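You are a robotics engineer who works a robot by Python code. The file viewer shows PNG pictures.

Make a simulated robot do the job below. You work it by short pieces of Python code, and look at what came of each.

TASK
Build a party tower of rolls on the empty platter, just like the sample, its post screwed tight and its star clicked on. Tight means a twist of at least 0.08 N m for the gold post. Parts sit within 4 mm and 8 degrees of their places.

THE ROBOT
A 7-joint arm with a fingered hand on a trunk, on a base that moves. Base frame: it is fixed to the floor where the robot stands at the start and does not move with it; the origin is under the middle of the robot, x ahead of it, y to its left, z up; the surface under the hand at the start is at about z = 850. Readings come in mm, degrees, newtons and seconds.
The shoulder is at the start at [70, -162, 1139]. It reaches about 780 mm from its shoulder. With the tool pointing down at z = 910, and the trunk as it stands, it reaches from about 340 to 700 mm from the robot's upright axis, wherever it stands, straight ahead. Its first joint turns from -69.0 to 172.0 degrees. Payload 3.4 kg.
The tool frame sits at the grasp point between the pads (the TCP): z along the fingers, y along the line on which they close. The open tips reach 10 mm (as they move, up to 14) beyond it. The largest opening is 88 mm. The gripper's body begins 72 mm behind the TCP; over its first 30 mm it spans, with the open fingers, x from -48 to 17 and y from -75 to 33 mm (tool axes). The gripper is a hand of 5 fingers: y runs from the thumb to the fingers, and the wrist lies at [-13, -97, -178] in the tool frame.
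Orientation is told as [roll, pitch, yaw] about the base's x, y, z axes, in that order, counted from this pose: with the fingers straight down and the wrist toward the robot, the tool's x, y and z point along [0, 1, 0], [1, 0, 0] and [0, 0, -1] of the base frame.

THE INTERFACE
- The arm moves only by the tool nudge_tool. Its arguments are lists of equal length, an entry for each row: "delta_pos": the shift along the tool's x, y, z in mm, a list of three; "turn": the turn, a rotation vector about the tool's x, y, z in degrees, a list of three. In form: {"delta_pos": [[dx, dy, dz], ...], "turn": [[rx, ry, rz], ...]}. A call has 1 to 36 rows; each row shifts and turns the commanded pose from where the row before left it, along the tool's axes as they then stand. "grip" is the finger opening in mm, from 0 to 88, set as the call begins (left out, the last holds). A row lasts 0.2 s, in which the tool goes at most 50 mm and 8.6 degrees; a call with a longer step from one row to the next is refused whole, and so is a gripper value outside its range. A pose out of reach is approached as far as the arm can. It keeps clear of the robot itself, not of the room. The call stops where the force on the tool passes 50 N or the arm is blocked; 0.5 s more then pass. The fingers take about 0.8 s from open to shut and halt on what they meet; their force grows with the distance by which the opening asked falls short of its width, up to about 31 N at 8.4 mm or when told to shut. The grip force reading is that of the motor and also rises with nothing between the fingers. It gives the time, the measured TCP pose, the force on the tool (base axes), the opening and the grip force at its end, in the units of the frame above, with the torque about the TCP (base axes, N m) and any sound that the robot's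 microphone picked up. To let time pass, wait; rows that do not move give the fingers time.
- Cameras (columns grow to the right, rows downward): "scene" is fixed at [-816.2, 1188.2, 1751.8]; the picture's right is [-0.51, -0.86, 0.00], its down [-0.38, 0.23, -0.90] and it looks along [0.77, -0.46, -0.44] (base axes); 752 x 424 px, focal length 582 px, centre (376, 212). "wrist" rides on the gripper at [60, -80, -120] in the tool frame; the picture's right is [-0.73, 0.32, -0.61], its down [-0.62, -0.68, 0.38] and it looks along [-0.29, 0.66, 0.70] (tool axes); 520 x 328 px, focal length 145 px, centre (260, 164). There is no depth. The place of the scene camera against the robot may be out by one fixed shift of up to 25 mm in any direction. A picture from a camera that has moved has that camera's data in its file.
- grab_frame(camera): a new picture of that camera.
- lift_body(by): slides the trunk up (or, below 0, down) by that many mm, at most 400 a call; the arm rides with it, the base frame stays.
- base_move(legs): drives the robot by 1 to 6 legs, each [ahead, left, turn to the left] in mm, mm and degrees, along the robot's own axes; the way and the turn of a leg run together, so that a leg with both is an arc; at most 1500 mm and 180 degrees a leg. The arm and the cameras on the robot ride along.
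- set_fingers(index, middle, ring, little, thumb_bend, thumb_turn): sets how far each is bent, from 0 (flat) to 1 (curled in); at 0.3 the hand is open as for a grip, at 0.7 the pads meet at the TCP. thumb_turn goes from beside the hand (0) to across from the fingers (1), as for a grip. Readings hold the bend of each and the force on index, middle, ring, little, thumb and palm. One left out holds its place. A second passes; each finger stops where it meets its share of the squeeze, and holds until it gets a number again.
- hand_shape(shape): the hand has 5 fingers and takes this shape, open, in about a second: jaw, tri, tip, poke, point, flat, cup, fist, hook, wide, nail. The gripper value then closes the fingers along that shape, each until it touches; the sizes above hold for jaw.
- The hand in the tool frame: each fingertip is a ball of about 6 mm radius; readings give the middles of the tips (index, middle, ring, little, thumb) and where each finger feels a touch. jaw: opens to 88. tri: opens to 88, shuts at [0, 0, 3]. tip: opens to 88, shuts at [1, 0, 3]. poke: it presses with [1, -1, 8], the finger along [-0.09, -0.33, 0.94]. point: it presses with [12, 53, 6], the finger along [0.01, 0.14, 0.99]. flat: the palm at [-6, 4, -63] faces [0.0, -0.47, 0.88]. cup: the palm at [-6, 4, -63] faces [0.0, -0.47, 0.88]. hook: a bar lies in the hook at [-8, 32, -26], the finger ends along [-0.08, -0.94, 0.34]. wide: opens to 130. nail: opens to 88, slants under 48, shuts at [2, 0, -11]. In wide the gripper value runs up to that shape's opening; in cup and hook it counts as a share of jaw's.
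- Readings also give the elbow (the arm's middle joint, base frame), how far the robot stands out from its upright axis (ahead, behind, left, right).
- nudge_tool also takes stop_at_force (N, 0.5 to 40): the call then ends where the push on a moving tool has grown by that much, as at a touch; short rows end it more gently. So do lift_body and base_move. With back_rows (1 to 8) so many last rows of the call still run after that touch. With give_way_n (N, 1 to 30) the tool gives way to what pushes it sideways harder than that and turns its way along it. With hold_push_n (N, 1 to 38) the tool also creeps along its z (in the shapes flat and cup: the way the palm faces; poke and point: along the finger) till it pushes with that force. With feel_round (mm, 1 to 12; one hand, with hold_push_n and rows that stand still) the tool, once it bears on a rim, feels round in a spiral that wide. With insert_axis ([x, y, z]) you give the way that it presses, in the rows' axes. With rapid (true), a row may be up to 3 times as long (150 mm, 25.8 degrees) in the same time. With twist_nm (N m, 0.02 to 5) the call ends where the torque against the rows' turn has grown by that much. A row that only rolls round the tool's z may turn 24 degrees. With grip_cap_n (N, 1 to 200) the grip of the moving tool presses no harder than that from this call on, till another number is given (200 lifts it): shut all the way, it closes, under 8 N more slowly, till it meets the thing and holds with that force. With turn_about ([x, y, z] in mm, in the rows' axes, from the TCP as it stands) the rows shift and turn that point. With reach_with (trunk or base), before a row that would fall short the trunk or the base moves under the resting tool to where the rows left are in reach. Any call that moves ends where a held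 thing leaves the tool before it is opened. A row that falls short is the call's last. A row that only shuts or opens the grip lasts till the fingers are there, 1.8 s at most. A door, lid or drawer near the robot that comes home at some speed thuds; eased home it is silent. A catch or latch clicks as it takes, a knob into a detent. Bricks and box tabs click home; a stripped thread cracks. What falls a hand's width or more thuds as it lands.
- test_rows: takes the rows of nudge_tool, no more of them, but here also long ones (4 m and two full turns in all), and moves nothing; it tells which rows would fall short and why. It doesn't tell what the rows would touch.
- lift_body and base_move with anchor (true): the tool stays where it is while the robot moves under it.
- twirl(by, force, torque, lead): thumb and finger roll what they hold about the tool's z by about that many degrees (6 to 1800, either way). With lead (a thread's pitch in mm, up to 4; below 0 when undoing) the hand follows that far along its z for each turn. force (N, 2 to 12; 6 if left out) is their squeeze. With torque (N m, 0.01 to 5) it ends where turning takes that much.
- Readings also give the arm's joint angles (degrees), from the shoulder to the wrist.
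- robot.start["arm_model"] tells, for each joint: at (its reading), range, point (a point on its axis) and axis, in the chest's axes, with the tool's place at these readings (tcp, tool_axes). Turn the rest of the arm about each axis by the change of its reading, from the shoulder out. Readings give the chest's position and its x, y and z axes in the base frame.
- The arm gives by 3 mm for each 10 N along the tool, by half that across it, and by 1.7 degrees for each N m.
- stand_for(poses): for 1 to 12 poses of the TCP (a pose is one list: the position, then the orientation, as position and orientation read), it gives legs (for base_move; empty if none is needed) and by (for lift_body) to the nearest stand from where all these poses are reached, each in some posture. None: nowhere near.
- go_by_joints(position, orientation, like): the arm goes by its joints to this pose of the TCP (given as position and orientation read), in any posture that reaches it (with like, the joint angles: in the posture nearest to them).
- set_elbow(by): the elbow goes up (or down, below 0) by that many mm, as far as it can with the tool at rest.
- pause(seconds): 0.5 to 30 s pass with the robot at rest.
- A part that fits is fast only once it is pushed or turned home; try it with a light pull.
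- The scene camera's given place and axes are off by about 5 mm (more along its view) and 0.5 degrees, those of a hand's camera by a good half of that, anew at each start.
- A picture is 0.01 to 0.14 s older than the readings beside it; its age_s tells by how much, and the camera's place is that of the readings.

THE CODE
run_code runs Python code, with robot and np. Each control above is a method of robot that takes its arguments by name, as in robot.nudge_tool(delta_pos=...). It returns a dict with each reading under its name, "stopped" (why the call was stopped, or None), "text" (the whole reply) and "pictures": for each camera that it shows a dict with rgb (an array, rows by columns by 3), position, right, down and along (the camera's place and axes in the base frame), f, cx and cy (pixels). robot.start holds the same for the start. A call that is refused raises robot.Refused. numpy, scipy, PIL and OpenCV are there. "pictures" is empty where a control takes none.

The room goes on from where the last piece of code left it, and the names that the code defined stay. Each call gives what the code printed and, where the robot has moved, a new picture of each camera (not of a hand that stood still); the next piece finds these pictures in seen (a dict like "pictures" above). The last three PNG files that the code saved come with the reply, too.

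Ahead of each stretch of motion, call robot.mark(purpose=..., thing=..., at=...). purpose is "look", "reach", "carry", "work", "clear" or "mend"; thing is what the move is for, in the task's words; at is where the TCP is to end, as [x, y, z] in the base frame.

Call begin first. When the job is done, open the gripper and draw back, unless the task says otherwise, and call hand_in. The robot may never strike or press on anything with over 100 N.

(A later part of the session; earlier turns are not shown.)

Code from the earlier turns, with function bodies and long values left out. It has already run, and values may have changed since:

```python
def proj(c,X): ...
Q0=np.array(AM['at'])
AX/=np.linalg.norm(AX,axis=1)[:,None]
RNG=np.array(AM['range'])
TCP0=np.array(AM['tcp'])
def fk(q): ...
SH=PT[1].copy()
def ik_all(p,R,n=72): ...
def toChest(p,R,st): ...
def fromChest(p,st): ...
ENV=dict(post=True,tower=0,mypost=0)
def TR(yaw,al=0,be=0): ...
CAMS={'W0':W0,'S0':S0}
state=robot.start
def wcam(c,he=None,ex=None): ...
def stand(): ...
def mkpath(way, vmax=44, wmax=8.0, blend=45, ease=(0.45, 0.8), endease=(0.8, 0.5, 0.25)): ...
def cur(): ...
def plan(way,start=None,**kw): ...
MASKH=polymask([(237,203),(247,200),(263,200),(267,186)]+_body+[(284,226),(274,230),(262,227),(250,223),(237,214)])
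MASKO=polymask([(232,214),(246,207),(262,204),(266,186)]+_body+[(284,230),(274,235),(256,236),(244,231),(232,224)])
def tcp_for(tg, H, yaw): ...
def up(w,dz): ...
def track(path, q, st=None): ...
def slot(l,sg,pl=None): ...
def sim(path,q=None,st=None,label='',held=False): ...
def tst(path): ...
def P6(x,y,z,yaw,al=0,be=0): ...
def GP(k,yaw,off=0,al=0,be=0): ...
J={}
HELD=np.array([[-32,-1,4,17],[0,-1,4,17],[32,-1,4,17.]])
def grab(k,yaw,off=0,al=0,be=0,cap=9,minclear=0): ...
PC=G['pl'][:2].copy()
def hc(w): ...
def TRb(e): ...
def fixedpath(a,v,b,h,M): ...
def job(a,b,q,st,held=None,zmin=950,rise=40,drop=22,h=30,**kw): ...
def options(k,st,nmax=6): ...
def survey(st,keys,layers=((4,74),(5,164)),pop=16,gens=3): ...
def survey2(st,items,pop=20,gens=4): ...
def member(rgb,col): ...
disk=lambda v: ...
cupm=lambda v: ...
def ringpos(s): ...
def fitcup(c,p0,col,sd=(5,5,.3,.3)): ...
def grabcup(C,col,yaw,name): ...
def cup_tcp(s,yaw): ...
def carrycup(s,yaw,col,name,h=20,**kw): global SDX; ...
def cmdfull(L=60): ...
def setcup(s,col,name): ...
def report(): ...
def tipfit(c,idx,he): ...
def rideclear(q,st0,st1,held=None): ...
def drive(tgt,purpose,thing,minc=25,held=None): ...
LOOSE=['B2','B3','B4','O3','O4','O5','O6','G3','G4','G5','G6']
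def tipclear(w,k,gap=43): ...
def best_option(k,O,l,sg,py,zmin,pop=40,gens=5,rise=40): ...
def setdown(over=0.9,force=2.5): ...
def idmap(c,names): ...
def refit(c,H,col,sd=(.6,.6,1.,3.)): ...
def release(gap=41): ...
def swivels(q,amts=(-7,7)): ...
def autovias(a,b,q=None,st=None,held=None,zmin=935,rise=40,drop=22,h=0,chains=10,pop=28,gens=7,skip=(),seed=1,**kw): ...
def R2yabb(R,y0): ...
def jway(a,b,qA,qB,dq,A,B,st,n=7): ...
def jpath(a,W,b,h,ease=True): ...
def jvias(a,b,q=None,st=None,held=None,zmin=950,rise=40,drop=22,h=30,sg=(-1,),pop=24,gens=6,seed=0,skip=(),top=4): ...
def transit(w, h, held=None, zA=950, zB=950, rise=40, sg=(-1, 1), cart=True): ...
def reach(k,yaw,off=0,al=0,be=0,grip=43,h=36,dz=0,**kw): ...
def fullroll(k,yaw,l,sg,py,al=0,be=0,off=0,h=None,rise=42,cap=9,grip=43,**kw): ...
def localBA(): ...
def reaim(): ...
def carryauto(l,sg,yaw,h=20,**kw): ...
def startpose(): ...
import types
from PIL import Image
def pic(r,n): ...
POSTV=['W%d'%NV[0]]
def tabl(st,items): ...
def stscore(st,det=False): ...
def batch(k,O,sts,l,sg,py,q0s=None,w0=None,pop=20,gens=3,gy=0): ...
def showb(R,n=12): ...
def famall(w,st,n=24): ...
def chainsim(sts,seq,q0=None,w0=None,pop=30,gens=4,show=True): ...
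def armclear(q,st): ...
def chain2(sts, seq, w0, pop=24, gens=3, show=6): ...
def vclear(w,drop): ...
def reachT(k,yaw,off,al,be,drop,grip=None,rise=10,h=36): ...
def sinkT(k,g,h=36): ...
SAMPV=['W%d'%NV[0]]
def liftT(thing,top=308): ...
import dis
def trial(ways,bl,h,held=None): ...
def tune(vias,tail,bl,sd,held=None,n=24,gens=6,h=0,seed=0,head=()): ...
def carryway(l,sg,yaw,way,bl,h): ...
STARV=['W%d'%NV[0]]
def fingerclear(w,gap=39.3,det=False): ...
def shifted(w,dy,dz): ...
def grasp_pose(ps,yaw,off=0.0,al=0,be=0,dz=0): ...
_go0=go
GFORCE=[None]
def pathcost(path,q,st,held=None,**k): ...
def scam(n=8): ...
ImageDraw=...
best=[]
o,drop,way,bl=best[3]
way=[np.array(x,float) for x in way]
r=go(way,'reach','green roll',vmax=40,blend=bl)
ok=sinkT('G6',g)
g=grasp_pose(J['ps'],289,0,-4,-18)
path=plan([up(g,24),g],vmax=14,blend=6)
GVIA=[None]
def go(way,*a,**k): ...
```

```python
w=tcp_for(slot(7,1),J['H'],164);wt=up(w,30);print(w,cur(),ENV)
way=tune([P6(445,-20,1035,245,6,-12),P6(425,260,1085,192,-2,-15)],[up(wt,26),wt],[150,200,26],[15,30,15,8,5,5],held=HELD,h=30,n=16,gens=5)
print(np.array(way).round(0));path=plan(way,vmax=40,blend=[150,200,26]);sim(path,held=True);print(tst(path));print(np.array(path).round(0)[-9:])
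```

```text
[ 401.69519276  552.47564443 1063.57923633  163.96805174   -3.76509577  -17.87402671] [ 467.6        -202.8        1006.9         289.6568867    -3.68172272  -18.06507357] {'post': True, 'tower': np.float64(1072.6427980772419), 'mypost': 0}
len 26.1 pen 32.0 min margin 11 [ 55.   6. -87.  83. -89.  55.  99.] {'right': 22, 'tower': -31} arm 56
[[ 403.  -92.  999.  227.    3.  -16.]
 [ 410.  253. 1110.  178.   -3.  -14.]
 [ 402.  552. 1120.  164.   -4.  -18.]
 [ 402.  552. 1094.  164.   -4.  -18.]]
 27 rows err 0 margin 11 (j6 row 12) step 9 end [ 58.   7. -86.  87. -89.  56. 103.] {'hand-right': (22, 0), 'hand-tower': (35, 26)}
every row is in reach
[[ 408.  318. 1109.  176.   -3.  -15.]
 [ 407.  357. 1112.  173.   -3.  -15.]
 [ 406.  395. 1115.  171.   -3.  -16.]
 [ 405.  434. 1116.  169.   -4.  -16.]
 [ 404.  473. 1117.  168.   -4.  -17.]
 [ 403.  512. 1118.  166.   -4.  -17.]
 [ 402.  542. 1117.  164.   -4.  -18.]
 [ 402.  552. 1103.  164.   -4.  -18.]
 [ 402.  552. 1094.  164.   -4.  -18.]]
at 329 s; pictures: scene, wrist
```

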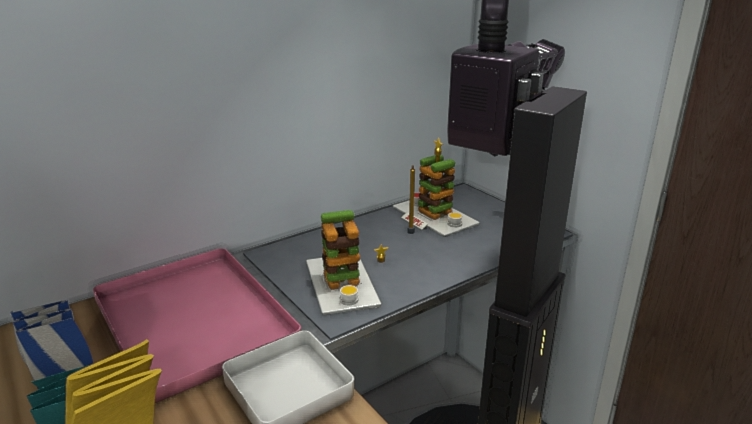

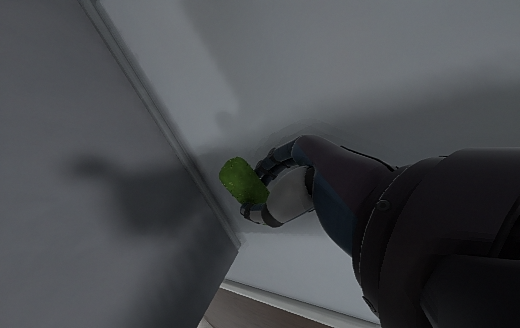

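```python
ok=carryway(7,1,164,way,[150,200,26],30);print(ok,cur(),state['joint angles'],J['v'])
```

```text
27 rows err 0 margin 11 (j6 row 12) step 9 end [ 58.   7. -86.  87. -89.  56. 103.] {'hand-right': (23, 0), 'hand-tower': (35, 26)}
clock: 335.8 | stopped: None | position: [399.6, 553.6, 1092.2] | orientation: [-17.7, -3.6, 165.2] | contact_force: [0.0, 0.2, -1.1] | finger_gap: 26.7 | gripper_force: 9.7 | finger forces: [3.7, 4.5, 0.0, 0.0, 8.3, 0.1]
in-hand change [ 0.4 -0.6 -0.5 -0.1] (0.17, 0.55)
view offset [ 0.76  0.27 -1.03 -0.23  0.06  0.32] (0.25, [24], [97, 54, 42, 140, 94, 220])
to go [  0.6  -0.8 -27.7  -0.1   0.3  -0.3]
OL0a -1.7 0.1 |1.7| 1.9; OL0b 0.6 0.2 |0.6| 1.2; GL1a -0.4 0.6 |0.8| 0.5; GL1b 1.9 -0.2 |1.9| -1.0; BL2a 1.4 2.1 |2.5| 0.2; BL2b 1.1 1.5 |1.9| 0.2; OL3a -1.6 -1.2 |2.0| 2.0; OL3b -1.5 -0.7 |1.7| 0.2; GL4a -0.6 -0.7 |0.9| 0.2; GL4b 0.3 -0.2 |0.4| 0.1; BL5b -0.1 0.5 |0.5| 0.1; BL5a -0.6 -0.9 |1.0| 0.9; OL6b -0.2 -0.4 |0.4| 0.3; OL6a 0.0 -1.2 |1.2| 0.3; GL7b -2.0 0.4 |2.0| 0.7; 
view offset [-0.04  0.26 -1.05  0.01 -0.04 -0.01] (0.13, [23], [97, 49, 41, 144, 95, 220])
to go [  1.4  -0.8 -27.6  -0.5  -0.1  -0.3]
True [ 399.92933022  553.66443265 1091.33003955  164.08245954   -3.81451243  -17.59593425] [58.7, 7.4, -87.6, 87.3, -88.3, 55.0, 103.2] [ 0.28689987 -0.43488303 -0.36069188 -0.04731802]
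at 336 s; pictures: scene, wrist, a.png
```

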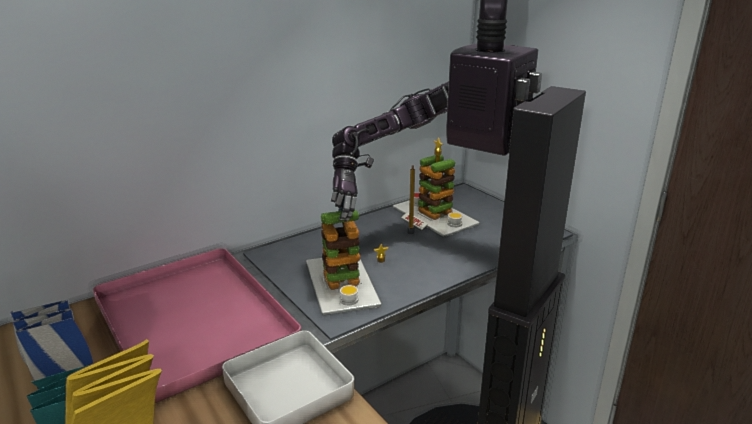

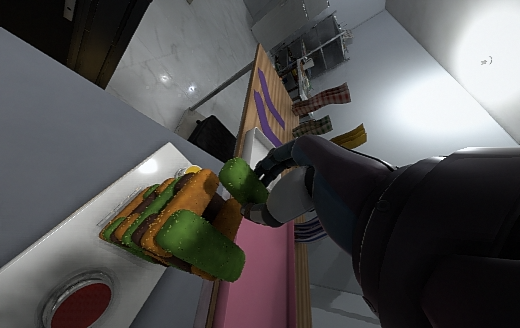

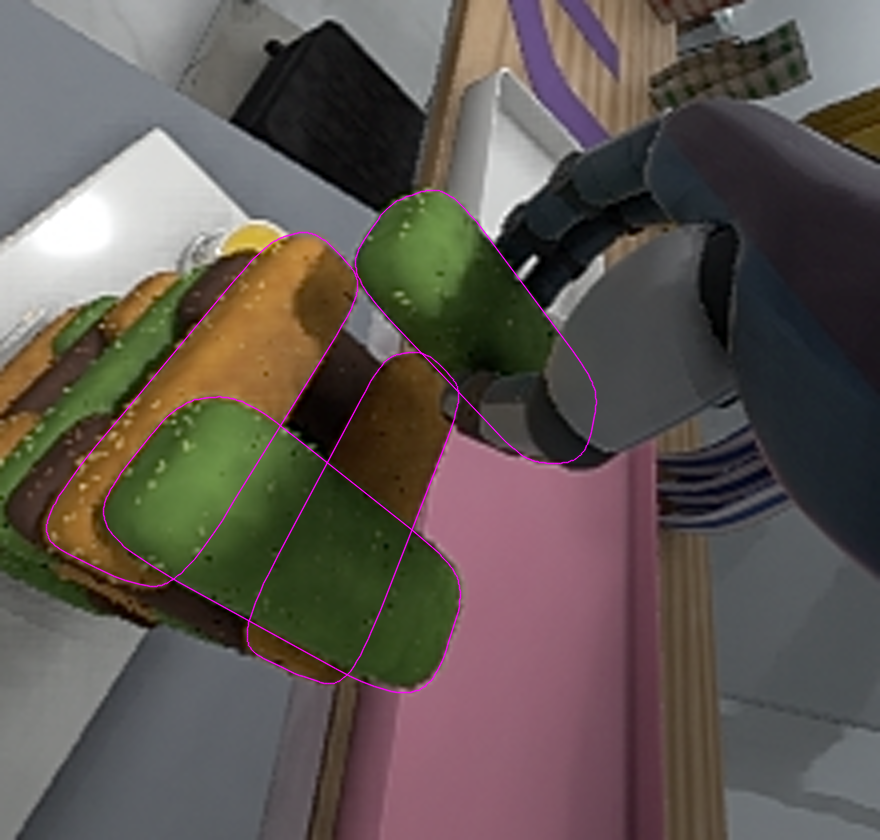

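```python
ok=setdown();print(ok,J['e'])
if ok: release(37);print(state['fingertips'],state.get('touch'),cur(),state['joint angles'])
```

```text
7 rows err 0 margin 26 (j6 row 0) step 0 end [ 56.   7. -88.  83. -89.  53.  99.] {'hand-tower': (7, 6)}
clock: 337.6 | stopped: None | position: [400.9, 552.5, 1063.4] | orientation: [-18.1, -3.8, 164.8] | contact_force: [-0.6, -0.5, -0.3] | finger_gap: 26.8 | gripper_force: 8.8 | finger forces: [3.6, 4.6, 0.1, 0.0, 8.2, 0.0]
view offset [ 1.06  0.9   0.1   0.06 -0.19 -0.13] (0.18, [23], [104, 71, 21, 114, 65, 220])
at set-down: error xyz, yaw, pitch [-0.   0.5 -0.  -0.7  0.8] (0.14, 0.51) dz tcp 187.0
True [-0.01752717  0.52330922 -0.03366378 -0.66707971  0.81661096]
clock: 339.0 | stopped: None | position: [400.9, 552.5, 1063.7] | orientation: [-18.1, -3.8, 164.8] | contact_force: [-0.6, -0.3, 0.0] | finger_gap: 37.2 | gripper_force: 0.1 | finger forces: [0.0, 0.0, 0.0, 0.0, 0.1, 0.0]
view offset [ 1.09  0.99 -0.02  0.05 -0.15 -0.12] (0.18, [23], [104, 69, 15, 116, 52, 210])
released: error [0.3 0.2] yaw -0.3 (0.22, 0.54)
[[7.4, 24.7, 2.6], [-6.8, 24.9, 3.5], [-19.6, -7.6, -48.8], [-31.4, -5.5, -54.7], [0.5, -24.6, 3.0]] None [ 401.30256268  553.70190016 1063.90911764  163.65167953   -3.73375119  -17.95672958] [55.9, 7.0, -88.5, 83.7, -89.0, 53.1, 99.4]
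at 339 s; pictures: scene, wrist, b.png
```

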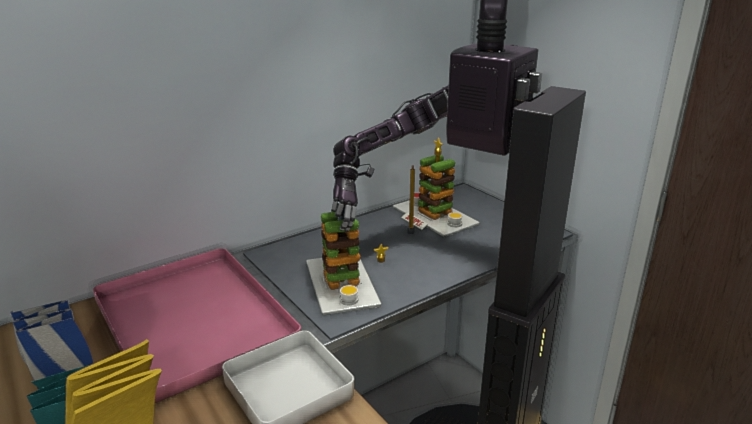

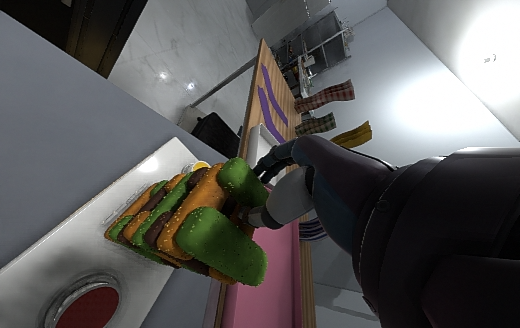

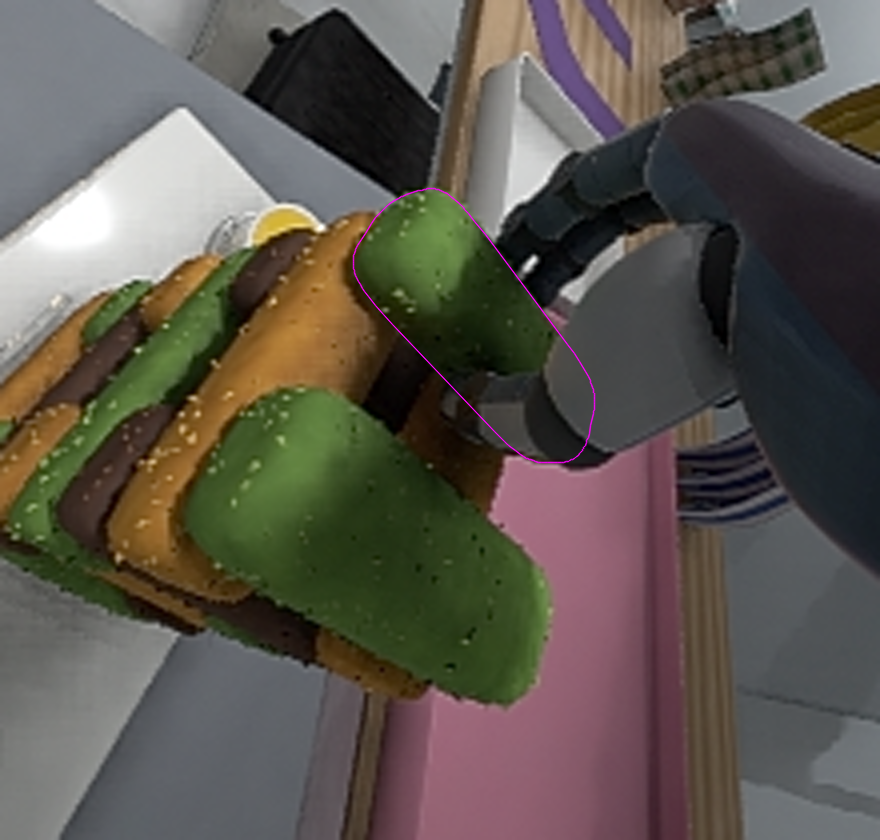

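```python
print(POSTV,SAMPV,STARV)
def cropat(nm,X,r=22,s=10,gamma=.8,pts=None):
    cc=wcam(CAMS[nm]) if isinstance(nm,str) else nm;u,v_=np.ravel(proj(cc,np.array(X,float)))[:2]
    F=np.clip(cc['F'],0,255) if 'F' in cc else cc['rgb'].astype(float)
    u0,v0=int(round(u))-r,int(round(v_))-r
    im=Image.fromarray((255*(F/255.)**gamma).astype(np.uint8)).crop((u0,v0,u0+2*r,v0+2*r)).resize((2*r*s,2*r*s),Image.BICUBIC);d=ImageDraw.Draw(im)
    if pts is not None:
        for X_ in pts:
            a,b=np.ravel(proj(cc,np.array(X_,float)))[:2];a=(a-u0+.5)*s;b=(b-v0+.5)*s;d.ellipse([a-1.2,b-1.2,a+1.2,b+1.2],fill=(255,0,255))
    for k in range(0,2*r,10): d.text((k*s,0),str(u0+k),fill=(0,255,255));d.text((0,k*s+10),str(v0+k),fill=(0,255,255))
    return np.array(im)
for nm in CAMS:
    if nm[0]!='W' or 'tcp' not in CAMS[nm]: continue
    cc=wcam(CAMS[nm])
    for lab,X in(('top',[588,203,1092]),('foot',[588,203,875])):
        X=np.array(X,float);dz=(X-cc['position'])@cc['along']
        if dz>0:
            u,v_=np.ravel(proj(cc,X))[:2]
            if 5<u<515 and 5<v_<323 and not MASKO[int(v_),int(u)] and dz<230: print(nm,lab,int(dz),int(u),int(v_),end=' | ')
```

```text
['W72', 'W73', 'W96', 'W98'] ['W83', 'W89', 'W92'] ['W86', 'W88']
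W0 top 229 162 60 | W35 foot 189 283 293 | W36 foot 157 313 304 | W41 top 207 481 98 | W56 foot 196 300 277 | W57 foot 170 325 281 | W72 foot 143 207 260 | W73 foot 125 237 270 |
at 339 s; pictures: none, as the robot has not moved
```

```python
rowsI=[np.hstack([cropat(n,[588,203,1088],r=16,s=10) for n in('W0','W41','W96','W98')]),np.hstack([cropat(n,[588,203,1088],r=16,s=10) for n in('W92','W97','W89','W77')]),np.hstack([cropat(n,[588,203,875],r=32,s=5,gamma=.6) for n in('W72','W73','W57','W36')])]
Image.fromarray(np.vstack(rowsI)).save('a.png')
Image.fromarray(np.hstack([cropat('W92',[647,63.5,1112],r=36,s=8),cropat('W89',[647,63.5,1112],r=36,s=8)])).save('b.png')
Image.fromarray(np.hstack([cropat(n,[479,384,888],r=25,s=8) for n in('W86','W88','W72')])).save('c.png')
```

```text
at 339 s; pictures: a.png, b.png, c.png
```

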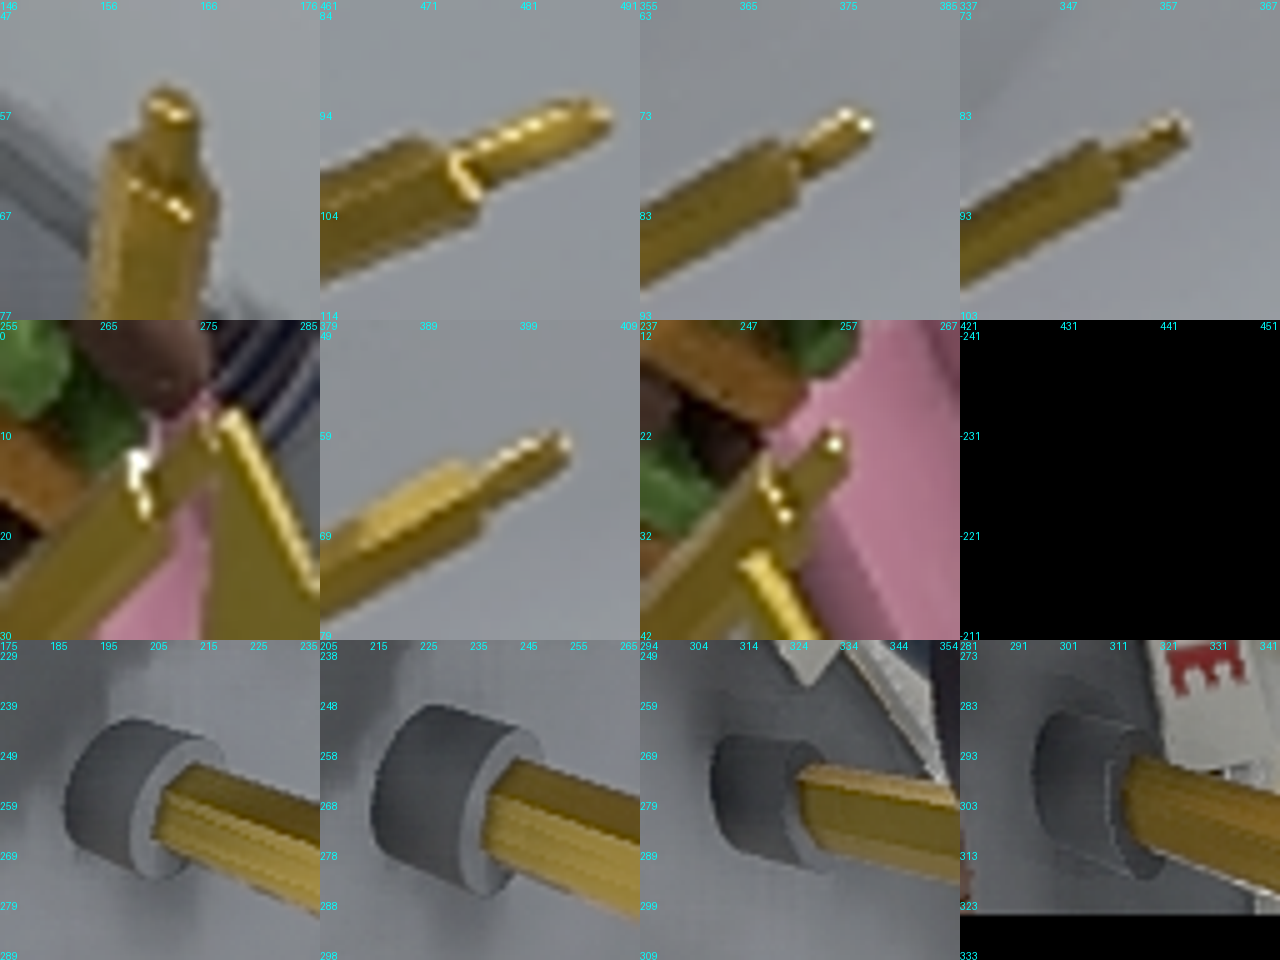

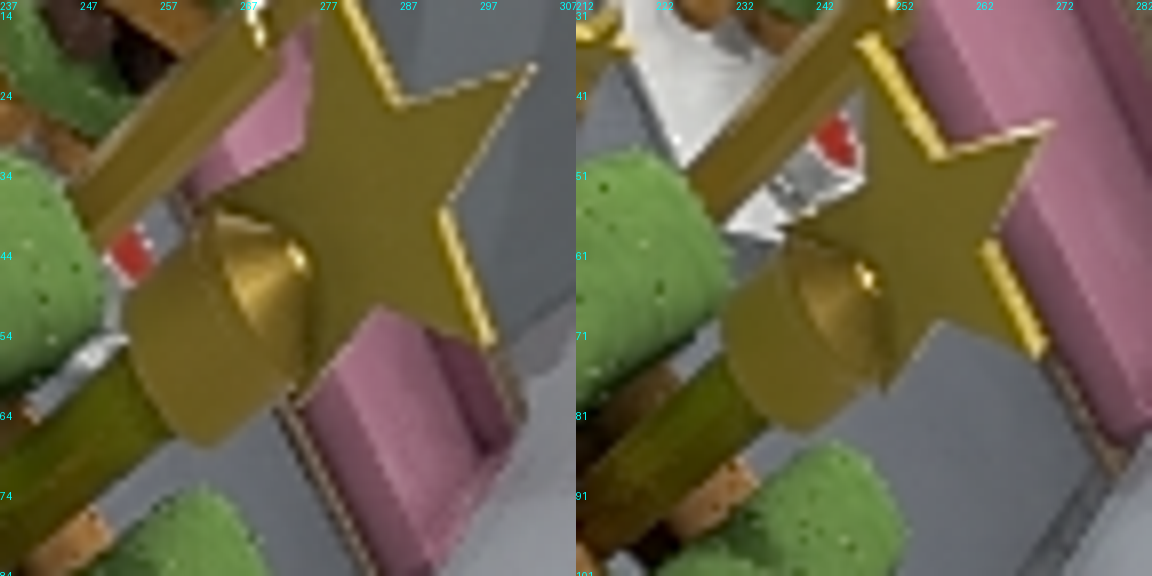

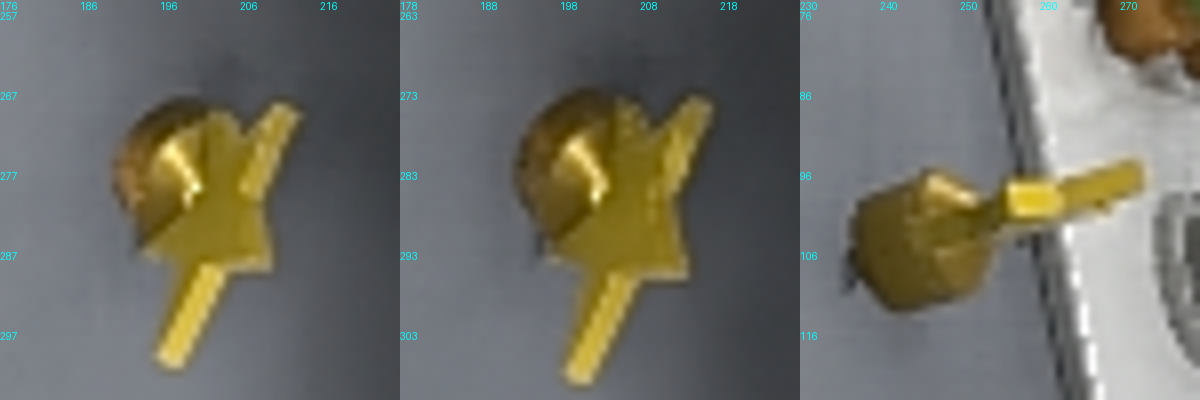

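```python
from scipy.ndimage import map_coordinates
from scipy.optimize import least_squares
def P2(cc,X):
    X=np.atleast_2d(X)-cc['position'];z=X@cc['along'];return np.c_[cc['cx']+cc['f']*(X@cc['right'])/z,cc['cy']+cc['f']*(X@cc['down'])/z]
print(P2(wcam(CAMS['W72']),np.array([588,203,875.])),proj(wcam(CAMS['W72']),np.array([588,203,875.])))
def sampF(cc,uv): return np.stack([map_coordinates(cc['F'][...,k],[uv[:,1],uv[:,0]],order=1,mode='nearest') for k in range(3)],1)
def gold(rgb): return ((rgb[:,0]+rgb[:,1])/2-rgb[:,2])
def hexring(o,ax,Rh,ph,z,n=6):
    a=np.radians(ph+360/n*np.arange(n));c_=o+ax*(z-o[2])/ax[2];return c_+Rh*np.c_[np.cos(a),np.sin(a),0*a]
def rodedges(cc,o,ax,Rh,zs,mask=None):
    out=[]
    for z in zs:
        c_=o+ax*(z-o[2])/ax[2]
        if (c_-cc['position'])@cc['along']<25: continue
        p0,p1=P2(cc,[c_,c_+ax*2]);t_=(p1-p0)/np.linalg.norm(p1-p0);n=np.array([-t_[1],t_[0]])
        e=(P2(cc,hexring(o,ax,Rh,0,z,24))-p0)@n
        for sgn,e0 in((1,e.max()),(-1,-e.min())):
            s=np.arange(max(e0-4,0.3*e0),e0+4.01,.1);uv=p0+sgn*s[:,None]*n
            H_,W_=cc['F'].shape[:2]
            if uv.min()<1 or uv[:,0].max()>W_-2 or uv[:,1].max()>H_-2: continue
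            if mask is not None and mask[uv[:,1].round().astype(int),uv[:,0].round().astype(int)].any(): continue
            rgb=np.mean([sampF(cc,uv+k*t_) for k in(-1,0,1)],0);g_=gold(rgb)
            bg=g_[-10:].mean()
            if abs(bg)>16 or g_.max()<bg+25: continue
            # level just inside the edge
            i=np.where(g_>bg+0.35*(g_.max()-bg))[0][-1];ins=g_[max(0,i-16):max(1,i-9)].mean()
            j=np.where(g_>(ins+bg)/2)[0][-1];out.append((z,sgn,uv[j],n))
    return out
def rodres(v,obs):
    o=np.array([v[0],v[1],1000.]);ax=np.array([v[2]/100,v[3]/100,1.]);r_=[]
    for cc,E in obs:
        for z,sgn,uv,n in E:
            A=P2(cc,hexring(o,ax,v[4],v[5],z-3));B=P2(cc,hexring(o,ax,v[4],v[5],z+3));T=B-A;N=np.c_[-T[:,1],T[:,0]];N/=np.linalg.norm(N,axis=1)[:,None];N*=np.sign(N@n)[:,None]
            r_.append((sgn*((A-uv)*N).sum(1)).max())
    return np.array(r_)
names=['W0','W35','W36','W41','W56','W57','W72','W73','W96','W97','W98','W89','W92','W83']
obs=[];o=np.array([588,203,1000.]);ax=np.array([0,0,1.])
for nm in names:
    cc=wcam(CAMS[nm]);E=rodedges(cc,o,ax,7.5,np.arange(885,1082,6),MASKO|MASKH);obs.append((cc,E));print(nm,len(E),end='; ')
for ph in(0,10,20,30,40,50):
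    s=least_squares(rodres,[588,203,0,0,7.5,ph],args=(obs,),loss='soft_l1',f_scale=.3);print(s.x.round(2),round(s.cost,1))
```

```text
[[207.37045461 260.68575225]] [207.37045461 260.68575225]
W0 60; W35 25; W36 8; W41 45; W56 22; W57 9; W72 36; W73 25; W96 66; W97 66; W98 66; W89 22; W92 9; W83 32; [588.07 203.38  -1.03  -0.3    8.    15.37] 32.7
[588.1  203.3   -0.8   -0.13   7.8    8.26] 29.5
[588.1  203.46  -0.94  -0.39   7.95  19.36] 33.2
[588.1  203.46  -0.94  -0.39   7.95  19.36] 33.2
[588.1  203.3   -0.8   -0.13   7.8   68.26] 29.5
[588.1  203.3   -0.8   -0.13   7.8   68.26] 29.5
at 339 s; pictures: none, as the robot has not moved
```

```python
def prof(nm,z0,z1,v=np.array([588.1,203.3,-.8,-.13])):
    cc=wcam(CAMS[nm]);o=np.array([v[0],v[1],1000.]);ax=np.array([v[2]/100,v[3]/100,1.]);S=[];s=np.arange(-13,13.01,.1)
    for z in np.linspace(z0,z1,25):
        c_=o+ax*(z-1000);d=c_-cc['position'];az=np.arctan2(d[1],d[0]);l=np.array([-np.sin(az),np.cos(az),0]);S.append(sampF(cc,P2(cc,c_+s[:,None]*l)))
    return s,np.mean(S,0),np.degrees(az),np.hypot(*d[:2])
import matplotlib
matplotlib.use('Agg')
import matplotlib.pyplot as plt
fig,axs=plt.subplots(3,3,figsize=(15,10))
for a_,(nm,z0,z1) in zip(axs.ravel(),[('W72',900,960),('W73',900,950),('W57',900,940),('W56',900,960),('W35',900,960),('W41',1020,1075),('W0',1020,1075),('W83',900,960),('W97',1000,1070)]):
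    s,m,az,D=prof(nm,z0,z1);a_.plot(s,m[:,0],'r',s,m[:,1],'g',s,m[:,2],'b');a_.set_title('%s az %.1f D %.0f'%(nm,az,D));a_.set_xticks(range(-12,13,2));a_.grid()
plt.tight_layout();plt.savefig('a.png',dpi=80)
```

```text
Traceback (most recent call last):
  File "code159", line 7, in <module>
    import matplotlib
ModuleNotFoundError: No module named 'matplotlib'
at 339 s; pictures: none, as the robot has not moved
```

```python
tiles=[]
for nm,z0,z1 in [('W72',900,960),('W73',900,950),('W57',900,940),('W56',900,960),('W35',900,960),('W41',1020,1075),('W0',1020,1075),('W83',900,960),('W97',1000,1070)]:
    s,m,az,D=prof(nm,z0,z1);im=Image.new('RGB',(420,260),'white');d=ImageDraw.Draw(im)
    for x in range(-12,13,2): d.line([((x+13)*16,0),((x+13)*16,260)],fill=(215,215,215));d.text(((x+13)*16-4,245),str(x),fill='black')
    for k,col in enumerate(('red','green','blue')): d.line([((a+13)*16,240-b*1.2) for a,b in zip(s,m[:,k])],fill=col)
    d.text((5,3),'%s az %.1f D %.0f'%(nm,az,D),fill='black');tiles.append(np.array(im))
Image.fromarray(np.vstack([np.hstack(tiles[i:i+3]) for i in(0,3,6)])).save('a.png')
```

```text
at 339 s; pictures: a.png
```

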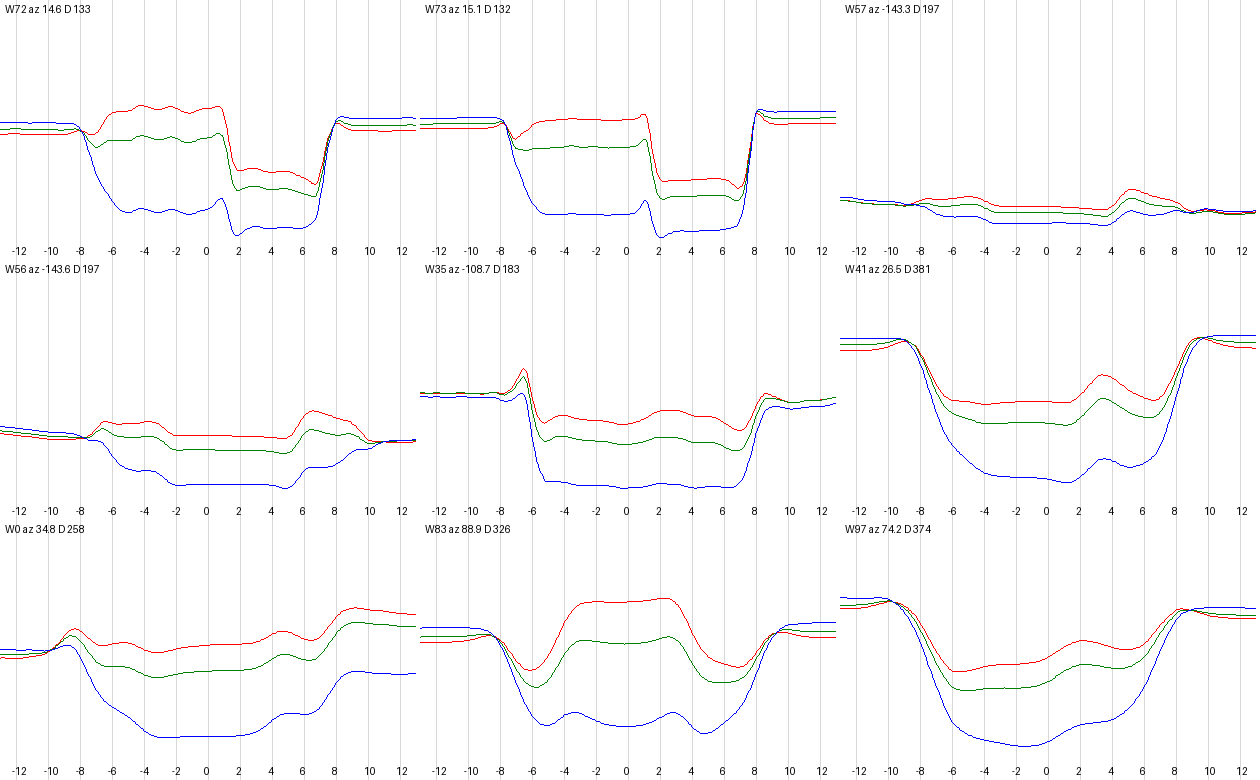

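```python
def axprof(nm,o,ax,zs,lat):
    cc=wcam(CAMS[nm]);out=[]
    for z in zs:
        c_=o+ax*(z-o[2]);d=c_-cc['position'];az=np.arctan2(d[1],d[0]);l=np.array([-np.sin(az),np.cos(az),0])
        out.append(gold(sampF(cc,P2(cc,c_+np.array(lat)[:,None]*l))).mean())
    return np.array(out)
o=np.array([588.1,203.3,1000]);ax=np.array([-.008,-.0013,1]);zs=np.arange(1070,1110,.25)
for nm in('W41','W96','W97','W98','W0'):
    a=axprof(nm,o,ax,zs,[-5.7,5.7]);b=axprof(nm,o,ax,zs,[-.8,0,.8]);cz=wcam(CAMS[nm])['position'][2]
    print(nm,'cam z %.0f'%cz,'shoulder',zs[np.where(a>(a[:20].mean()+a[-20:].mean())/2)[0][-1]],'top',zs[np.where(b>(b[70:90].mean()+b[-10:].mean())/2)[0][-1]])
def ring(c_,r,n=40): a=np.linspace(0,2*np.pi,n);return np.c_[c_[0]+r*np.cos(a),c_[1]+r*np.sin(a),np.full(n,c_[2])]
def starpts(c_,yaw,Ro,Ri,th):
    a=np.radians(90+36*np.arange(11));r=np.where(np.arange(11)%2==0,Ro,Ri);u=np.array([np.cos(np.radians(yaw)),np.sin(np.radians(yaw)),0]);n=np.array([-u[1],u[0],0])
    V=c_+np.outer(r*np.cos(a),u)+np.outer(r*np.sin(a),[0,0,1]);s=np.linspace(0,1,7)[:,None,None];E=(V[:-1]*(1-s)+V[1:]*s).reshape(-1,3)
    return np.r_[E+n*th/2,E-n*th/2]
SC=np.array([647,63.5,0.])
pts=np.r_[ring(SC+[0,0,1094],11),ring(SC+[0,0,1108],11),starpts(SC+[0,0,1129],4.9,23,10,5)]
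Image.fromarray(np.hstack([cropat(n,[647,63.5,1120],r=36,s=8,pts=pts) for n in('W92','W89')])).save('b.png')
Image.fromarray(np.hstack([cropat(n,[647,63.5,1120],r=45,s=6,pts=pts) for n in('W96','W98')])).save('c.png')
def ikbest(w,st,n=72):
    pc,Rc=toChest(w[:3],TR(*w[3:]),st);r=ik_all(pc,Rc,n)
    if r is None or len(r[0])==0: return -99,None
    i=r[2].argmax();return r[2][i],r[0][i]
print(state['trunk travel left (down, up)'],stand(),PC)
for st in[(*stand()[:3],312),(112,214,45,312),(60,260,40,312),(150,330,30,312)]:
    print(st,[(y,int(ikbest(P6(*PC,1295,y),st)[0])) for y in range(-30,200,15)])
    print('   pick',[(y,int(ikbest(P6(587.4,203.2,1078,y),st)[0]),int(ikbest(P6(587.4,203.2,1280,y),st)[0])) for y in(-26,34,94,154)])
```

```text
W41 cam z 1007 shoulder 1086.0 top 1098.25
W96 cam z 1014 shoulder 1086.5 top 1098.5
W97 cam z 976 shoulder 1086.25 top 1098.25
W98 cam z 1043 shoulder 1086.0 top 1098.25
W0 cam z 1283 shoulder 1088.5 top 1101.0
[-933.0, 7.0] (161.0, 242.1, np.float64(25.06846793841635), 308.60000000000014) [431.52825133 546.06105481]
(161.0, 242.1, np.float64(25.06846793841635), 312) [(-30, -99), (-15, -99), (0, 2), (15, 6), (30, 11), (45, 17), (60, 22), (75, 26), (90, 29), (105, 33), (120, 34), (135, 31), (150, 27), (165, 20), (180, 11), (195, 0)]
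   pick [(-26, -99, -99), (34, 13, -99), (94, 32, 18), (154, 21, 13)]
(112, 214, 45, 312) [(-30, 5), (-15, 9), (0, 12), (15, 14), (30, 16), (45, 19), (60, 22), (75, 23), (90, 25), (105, 30), (120, 36), (135, 35), (150, 28), (165, 20), (180, 11), (195, 1)]
   pick [(-26, 4, 0), (34, 17, 1), (94, 35, 23), (154, 19, 13)]
(60, 260, 40, 312) [(-30, 7), (-15, 10), (0, 13), (15, 15), (30, 17), (45, 20), (60, 21), (75, 23), (90, 27), (105, 33), (120, 34), (135, 30), (150, 23), (165, 15), (180, 6), (195, -99)]
   pick [(-26, 9, 11), (34, 29, 15), (94, 44, 33), (154, 11, 2)]
(150, 330, 30, 312) [(-30, 6), (-15, 10), (0, 13), (15, 12), (30, 7), (45, 5), (60, 4), (75, 5), (90, 8), (105, 13), (120, 18), (135, 24), (150, 31), (165, 27), (180, 20), (195, 13)]
   pick [(-26, 3, -99), (34, 17, 1), (94, 36, 24), (154, 14, 11)]
at 339 s; pictures: b.png, c.png
```

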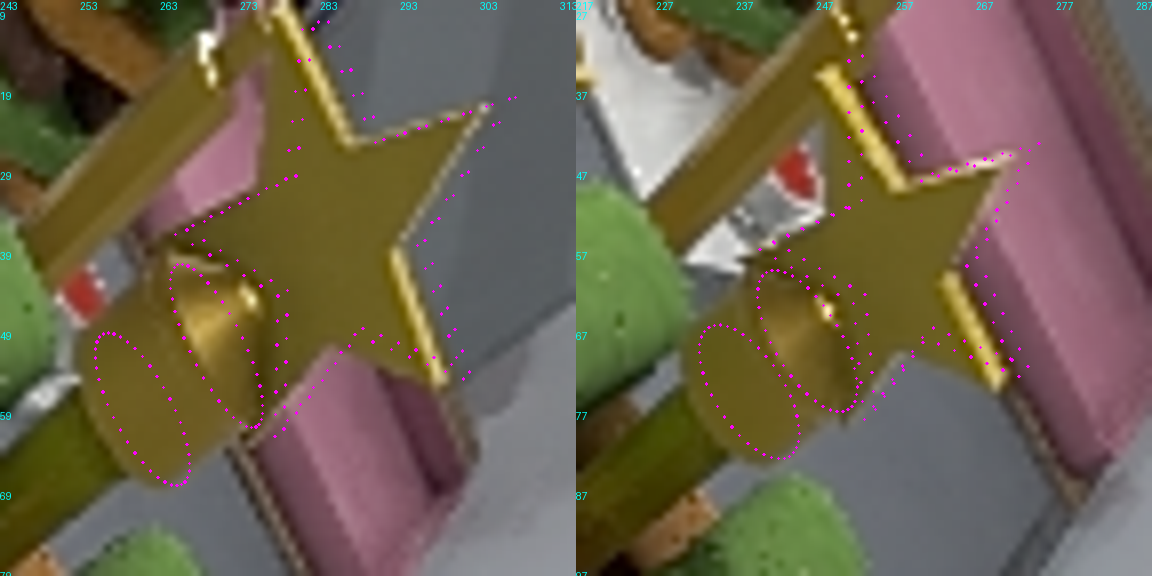

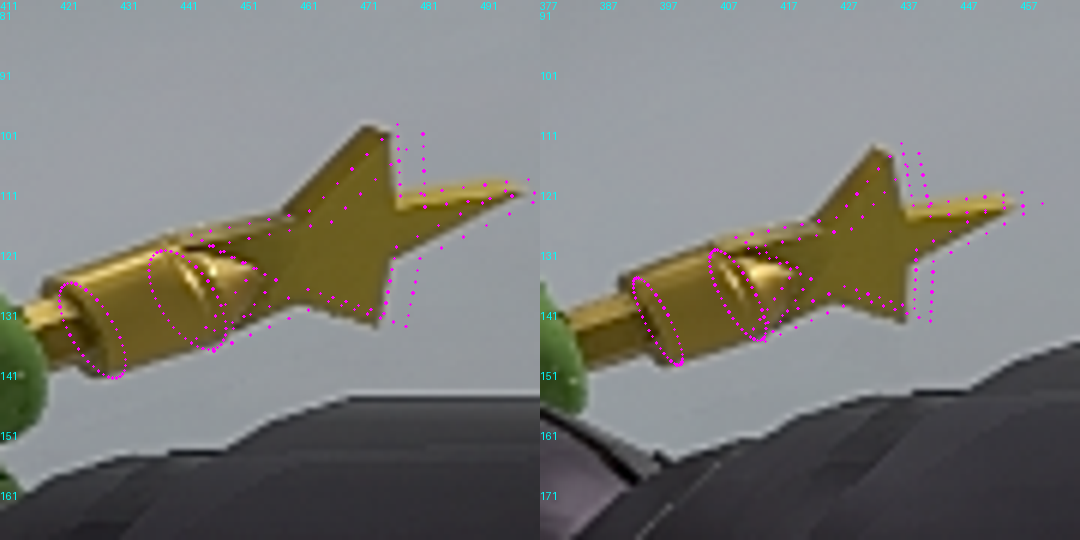

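```python
c0=cur();PT=np.array([587.4,203.2]);gP=P6(*PT,1081.3,94);gP[:2]-=(TR(94)@np.array([1,-.5,0]))[:2];print(gP)
way=[up(c0,48),P6(520,330,1150,118,0,-5),up(gP,58),up(gP,40)]
path=plan(way,vmax=40,blend=[24,150,24]);sim(path);pathcost(path,np.array(state['joint angles']),stand(),verbose=True);print(tst(path));print(np.array(path).round(0))
```

```text
[ 588.36268581  203.7685385  1081.3          94.            0.            0.        ]
Traceback (most recent call last):
  File "code162", line 4, in <module>
    path=plan(way,vmax=40,blend=[24,150,24]);sim(path);pathcost(path,np.array(state['joint angles']),stand(),verbose=True);print(tst(path));print(np.array(path).round(0))
                                             ~~~^^^^^^
  File "code33", line 6, in track
    pc,Rc=toChest(w[:3],TR(*w[3:]),st);p0,R0_,_,_=fk(q);rv=Rot.from_matrix(Rc@R0_.T).as_rotvec()
                                                  ~~^^^
  File "code5", line 14, in fk
    ps.append(R@PT[i]+t);axs.append(R@AX[i])
              ~^~~~~~
ValueError: matmul: Input operand 1 does not have enough dimensions (has 0, gufunc core with signature (n?,k),(k,m?)->(n?,m?) requires 1)
at 339 s; pictures: none, as the robot has not moved
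```

```python
am=robot.start['arm_model'];print(type(am),am if len(str(am))<1800 else str(am)[:1800])
used={}
def gl(code):
    for i in dis.get_instructions(code):
        if i.opname=='LOAD_GLOBAL': yield i.argval
    for k in code.co_consts:
        if hasattr(k,'co_code'): yield from gl(k)
import builtins
for n_,f_ in list(globals().items()):
    if isinstance(f_,types.FunctionType) and f_.__globals__ is globals():
        for x_ in gl(f_.__code__):
            if x_ in globals() and not isinstance(globals()[x_],(types.FunctionType,types.ModuleType,type)): used.setdefault(x_,set()).add(n_)
print({k:sorted(v)[:3] for k,v in used.items()})
print(AX,SH)
```

```text
<class 'dict'> {'at': [160.25, 11.16, -136.03, 108.91, -62.83, 47.62, -106.78], 'range': [[-66.0, 170.0], [-23.0, 147.0], [-147.0, 147.0], [2.0, 144.0], [-164.0, 164.0], [-81.0, 81.0], [-172.0, 172.0]], 'point': [[69.5, -94.1, 0.1], [69.5, -160.6, 0.2], [100.2, -178.5, 85.8], [192.5, -200.7, 282.2], [256.2, -140.6, 271.8], [358.6, -15.1, 199.0], [391.7, -15.2, 155.1]], 'axis': [[0.0, -1.0, 0.0009], [0.9413, -0.0003, -0.3376], [0.3312, -0.1927, 0.9237], [-0.6065, 0.7064, 0.3648], [0.5764, 0.7068, -0.4102], [-0.7641, 0.2884, -0.577], [0.6024, -0.0008, -0.7982]], 'slides': [False, False, False, False, False, False, False], 'tcp': [455.6, -2.7, 21.2], 'tool_axes': [[0.0002, 1.0, -0.0009], [1.0, -0.0002, 0.0007], [0.0007, -0.0009, -1.0]]}
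{'robot': ['avg', 'check', 'cmdfull'], 'S0': ['res'], 'pairs': ['res'], 'W0': ['res'], 'R0': ['R2rpy', 'R2yab', 'R2yabb'], 'PT': ['fk', 'fkb'], 'AX': ['fk', 'fkb', 'ik_all'], 'Q0': ['fk', 'fkb', 'ik_all'], 'TCP0': ['fk', 'fkb'], 'TR0': ['fk', 'fkb', 'ik_all'], 'WT': ['ik_all'], 'SH': ['armclear', 'check', 'cost_path'], '_d': ['ik_all'], '_i': ['ik_all'], '_q4': ['ik_all'], 'WR': ['ik_all'], 'EL': ['ik_all'], 'RNG': ['_pc0', 'cost_path', 'costb'], 'WB': ['envd'], 'WRt': ['envd'], 'ENV': ['_carryauto', 'batch', 'chain2'], 'PC': ['envd'], 'PA': ['envd', 'ringpos'], 'CUPS': ['envd'], 'HS': ['_pc0', 'check', 'cost_path'], 'OBJ': ['grasps', 'pick'], 'ZG': ['grasps', 'pick'], 'GR': ['pick'], 'LOG': ['rec'], 'DIRS': ['rollpts', 'tipsoverlay'], 'SHAPE': ['hidden', 'rollpts', 'rollres'], 'HE': ['wcam'], 'VIEWS': ['BA', 'addheldview', 'camof'], 'G': ['BA', 'GP', 'carry'], 'COLS': ['BA'], 'ZT0': ['BA'], 'FUSED': ['meas', 'reaim', 'release'], 'state': ['autovias', 'best_option', 'carrycup'], 'FT': ['cmdfull', 'probe'], 'YAW': ['_go0', 'cur', 'drive'], 'CAMS': ['addheldview', 'axprof', 'cropat'], 'MB': ['fuse'], 'MP': ['fuse'], 'CIRC': ['carrycup', 'disk', 'revpts'], 'zp': ['sock'], 'MASKH': ['addheldview', 'carry', 'carrycup'], 'GSH': ['grasp_pose'], 'NV': ['addheldview', 'look', 'reaim'], 'GFORCE': ['go'], 'GVIA': ['go'], 'MASKO': ['carrycup', 'grabcup', 'lookroll'], 'J': ['_carryauto', 'addheldview', 'carry'], 'NAME': ['carry', 'grab', 'reach'], 'Z1': ['cmdfull', 'grab', 'grabcup'], 'PLACED': ['addheldview', 'carry', 'fitshift'], 'BIAS': ['setdown'], 'SDX': ['autovias', 'carrycup', 'cem'], 'MAXPEN': ['autovias', 'transit'], 'RK': ['line'], 'AUTO': ['dryauto'], 'KX': ['fkb'], 'KK': ['fkb'], 'TILTS': ['options'], 'HELD': ['_carryauto', 'batch', 'best_option'], 'ZC': ['cup_tcp'], 'HCUP':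 ['carrycup'], 'LOOSE': ['fullroll', 'tipclear'], 'OPT': ['stscore'], 'WANT': ['pathcost'], 'SKIP': ['_go0'], 'TRK': ['_go0'], 'c1': ['scam']}
[[ 0.         -0.9999996   0.0009    ]
 [ 0.9412908  -0.0003     -0.3375967 ]
 [ 0.33119198 -0.19269533  0.92367764]
 [-0.60652358  0.70642746  0.36481418]
 [ 0.57638062  0.70677624 -0.41018621]
 [-0.7641182   0.28840687 -0.57701374]
 [ 0.6023971  -0.0008     -0.79819615]] [  69.5 -160.6    0.2]
at 339 s; pictures: none, as the robot has not moved
```

```python
PT=np.array(am['point'],float)
p_,R_,_,_=fk(np.array(state['joint angles']));print(fromChest(p_,stand()),state['position'],Q0,TCP0)
POST=np.array([587.4,203.2]);c0=cur();gP=P6(*POST,1081.3,94);gP[:2]-=(TR(94)@np.array([1,-.5,0]))[:2];print(gP)
way=[up(c0,48),P6(520,330,1150,118,0,-5),up(gP,58),up(gP,40)]
path=plan(way,vmax=40,blend=[24,150,24]);sim(path);pathcost(path,np.array(state['joint angles']),stand(),verbose=True);print(tst(path));print(np.array(path).round(0))
```

```text
[ 401.26012372  552.70964976 1063.35354962] [400.9, 552.5, 1063.7] [ 160.25   11.16 -136.03  108.91  -62.83   47.62 -106.78] [455.6  -2.7  21.2]
[ 588.36268581  203.7685385  1081.3          94.            0.            0.        ]
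 14 rows err 0 margin 19 (j4 row 8) step 10 end [ 54.  77. -81. 117. -84.  39. 139.] {'hand-tower': (23, 0)}
len 14.5 pen 0.0 min margin 20 [ 54.  77. -81. 117. -84.  39. 139.] {'post': 40, 'tower': 23} arm 97
every row is in reach
[[ 401.  554. 1081.  164.   -4.  -18.]
 [ 405.  546. 1109.  162.   -4.  -18.]
 [ 423.  514. 1119.  155.   -3.  -16.]
 [ 440.  480. 1124.  149.   -3.  -14.]
 [ 458.  447. 1130.  142.   -2.  -12.]
 [ 476.  413. 1136.  135.   -1.  -10.]
 [ 494.  379. 1140.  128.   -1.   -8.]
 [ 512.  346. 1144.  121.   -1.   -6.]
 [ 530.  312. 1146.  115.   -0.   -4.]
 [ 548.  278. 1145.  108.   -0.   -3.]
 [ 566.  244. 1143.  102.    0.   -2.]
 [ 581.  217. 1140.   97.    0.   -1.]
 [ 588.  204. 1131.   94.    0.   -0.]
 [ 588.  204. 1121.   94.    0.    0.]]
at 339 s; pictures: scene, wrist
```

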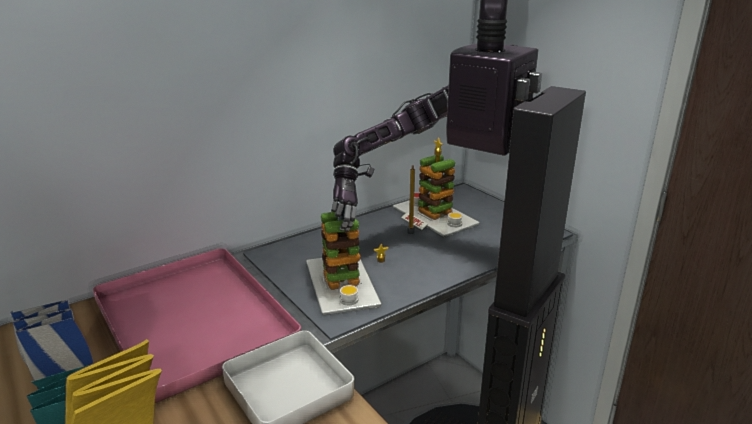

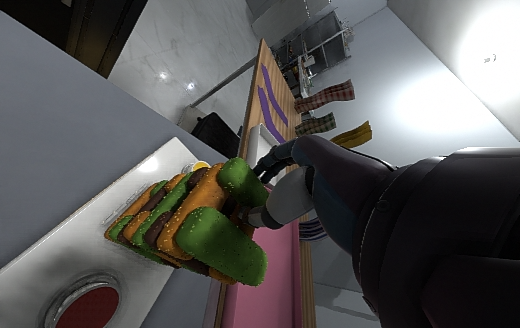

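```python
def postchain(q,g,yaw,z=1312,st=None,via=None):
    st=st or stand();tw=P6(*PC,z,yaw)
    p2=mkpath([up(g,40),g,up(g,60),P6(540,330,1260,(g[3]+yaw)/2) if via is None else via,tw],vmax=40,blend=[0,40,150]);T=track(p2,q,st);m=np.minimum(T[:,:7]-RNG[:,0],RNG[:,1]-T[:,:7]).min(1)
    T2=track([P6(*PC,z,yaw-d) for d in range(0,61,5)],T[-1,:7],st);ok=(T2[:,7]<1).sum()*5-5
    return 'min margin %.0f err %.1f end %s wrist room %d'%(m.min(),T[:,7].max(),T[-1,:7].round(0),ok)
qA=track(path,state['joint angles'])[-1][:7]
qB=qA.copy();qB[4]+=180;qB[5]*=-1;qB[6]-=180
for nm,q in(('A',qA),('B',qB)):
    for yaw in(94,110,125,140,154): print(nm,yaw,postchain(q,gP,yaw))
for via in[P6(520,330,1150,118,0,-5),P6(520,330,1150,118,15,-25),P6(520,330,1150,130,25,-25),P6(520,330,1150,130,20,-40),P6(520,330,1150,110,-20,-30),P6(520,330,1170,110,25,0),P6(500,330,1150,100,0,-35),P6(500,330,1150,100,-25,0)]:
    pth=plan([up(c0,48),via,up(gP,58),up(gP,40)],vmax=40,blend=[24,150,24]);T=track(pth,state['joint angles']);print(via,T[-1].round(0),'min|q6| %.0f'%np.abs(T[:,5]).min())
```

```text
A 94 min margin 0 err 155.0 end [  67.    7.  -58.   94. -105.   77.  172.] wrist room -5
A 110 min margin 0 err 50.5 end [ 128.    3. -123.  108.  -50.   18.  172.] wrist room 40
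A 125 min margin 0 err 0.0 end [ 91.  11. -83. 102. -81.  60. 169.] wrist room 60
A 140 min margin 10 err 0.0 end [ 85.   7. -76.  94. -76.  71. 150.] wrist room 60
A 154 min margin 3 err 0.0 end [ 85.   4. -75.  87. -69.  78. 133.] wrist room 60
B 94 min margin 9 err 0.0 end [ 86.  10. -77. 113.  70. -72.  34.] wrist room 60
B 110 min margin 14 err 0.0 end [ 86.  11. -77. 108.  82. -67.  12.] wrist room 60
B 125 min margin 14 err 0.0 end [ 86.  10. -76. 102.  94. -67. -10.] wrist room 60
B 140 min margin 10 err 0.0 end [ 85.   7. -76.  94. 104. -71. -30.] wrist room 60
B 154 min margin 3 err 0.0 end [ 85.   4. -75.  87. 111. -78. -47.] wrist room 60
[ 520.  330. 1150.  118.    0.   -5.] [ 54.  77. -81. 117. -84.  39. 139.   0.] min|q6| 39
[ 520.  330. 1150.  118.   15.  -25.] [ 54.  77. -80. 117. -85.  40. 139.   0.] min|q6| 40
[ 520.  330. 1150.  130.   25.  -25.] [ 56.  77. -83. 117. -84.  39. 139.   0.] min|q6| 39
[ 520.  330. 1150.  130.   20.  -40.] [ 52.  77. -79. 117. -85.  40. 139.   0.] min|q6| 40
[ 520.  330. 1150.  110.  -20.  -30.] [ 47.  77. -73. 117. -86.  41. 139.   0.] min|q6| 25
[ 520.  330. 1170.  110.   25.    0.] [ 57.  77. -84. 117. -84.  39. 139.   0.] min|q6| 39
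[ 500.  330. 1150.  100.    0.  -35.] [ 30.  74. -52. 117. -88.  47. 139.   0.] min|q6| 46
[ 500.  330. 1150.  100.  -25.    0.] [ 49.  77. -75. 117. -85.  41. 139.   0.] min|q6| 28
at 339 s; pictures: none, as the robot has not moved
```

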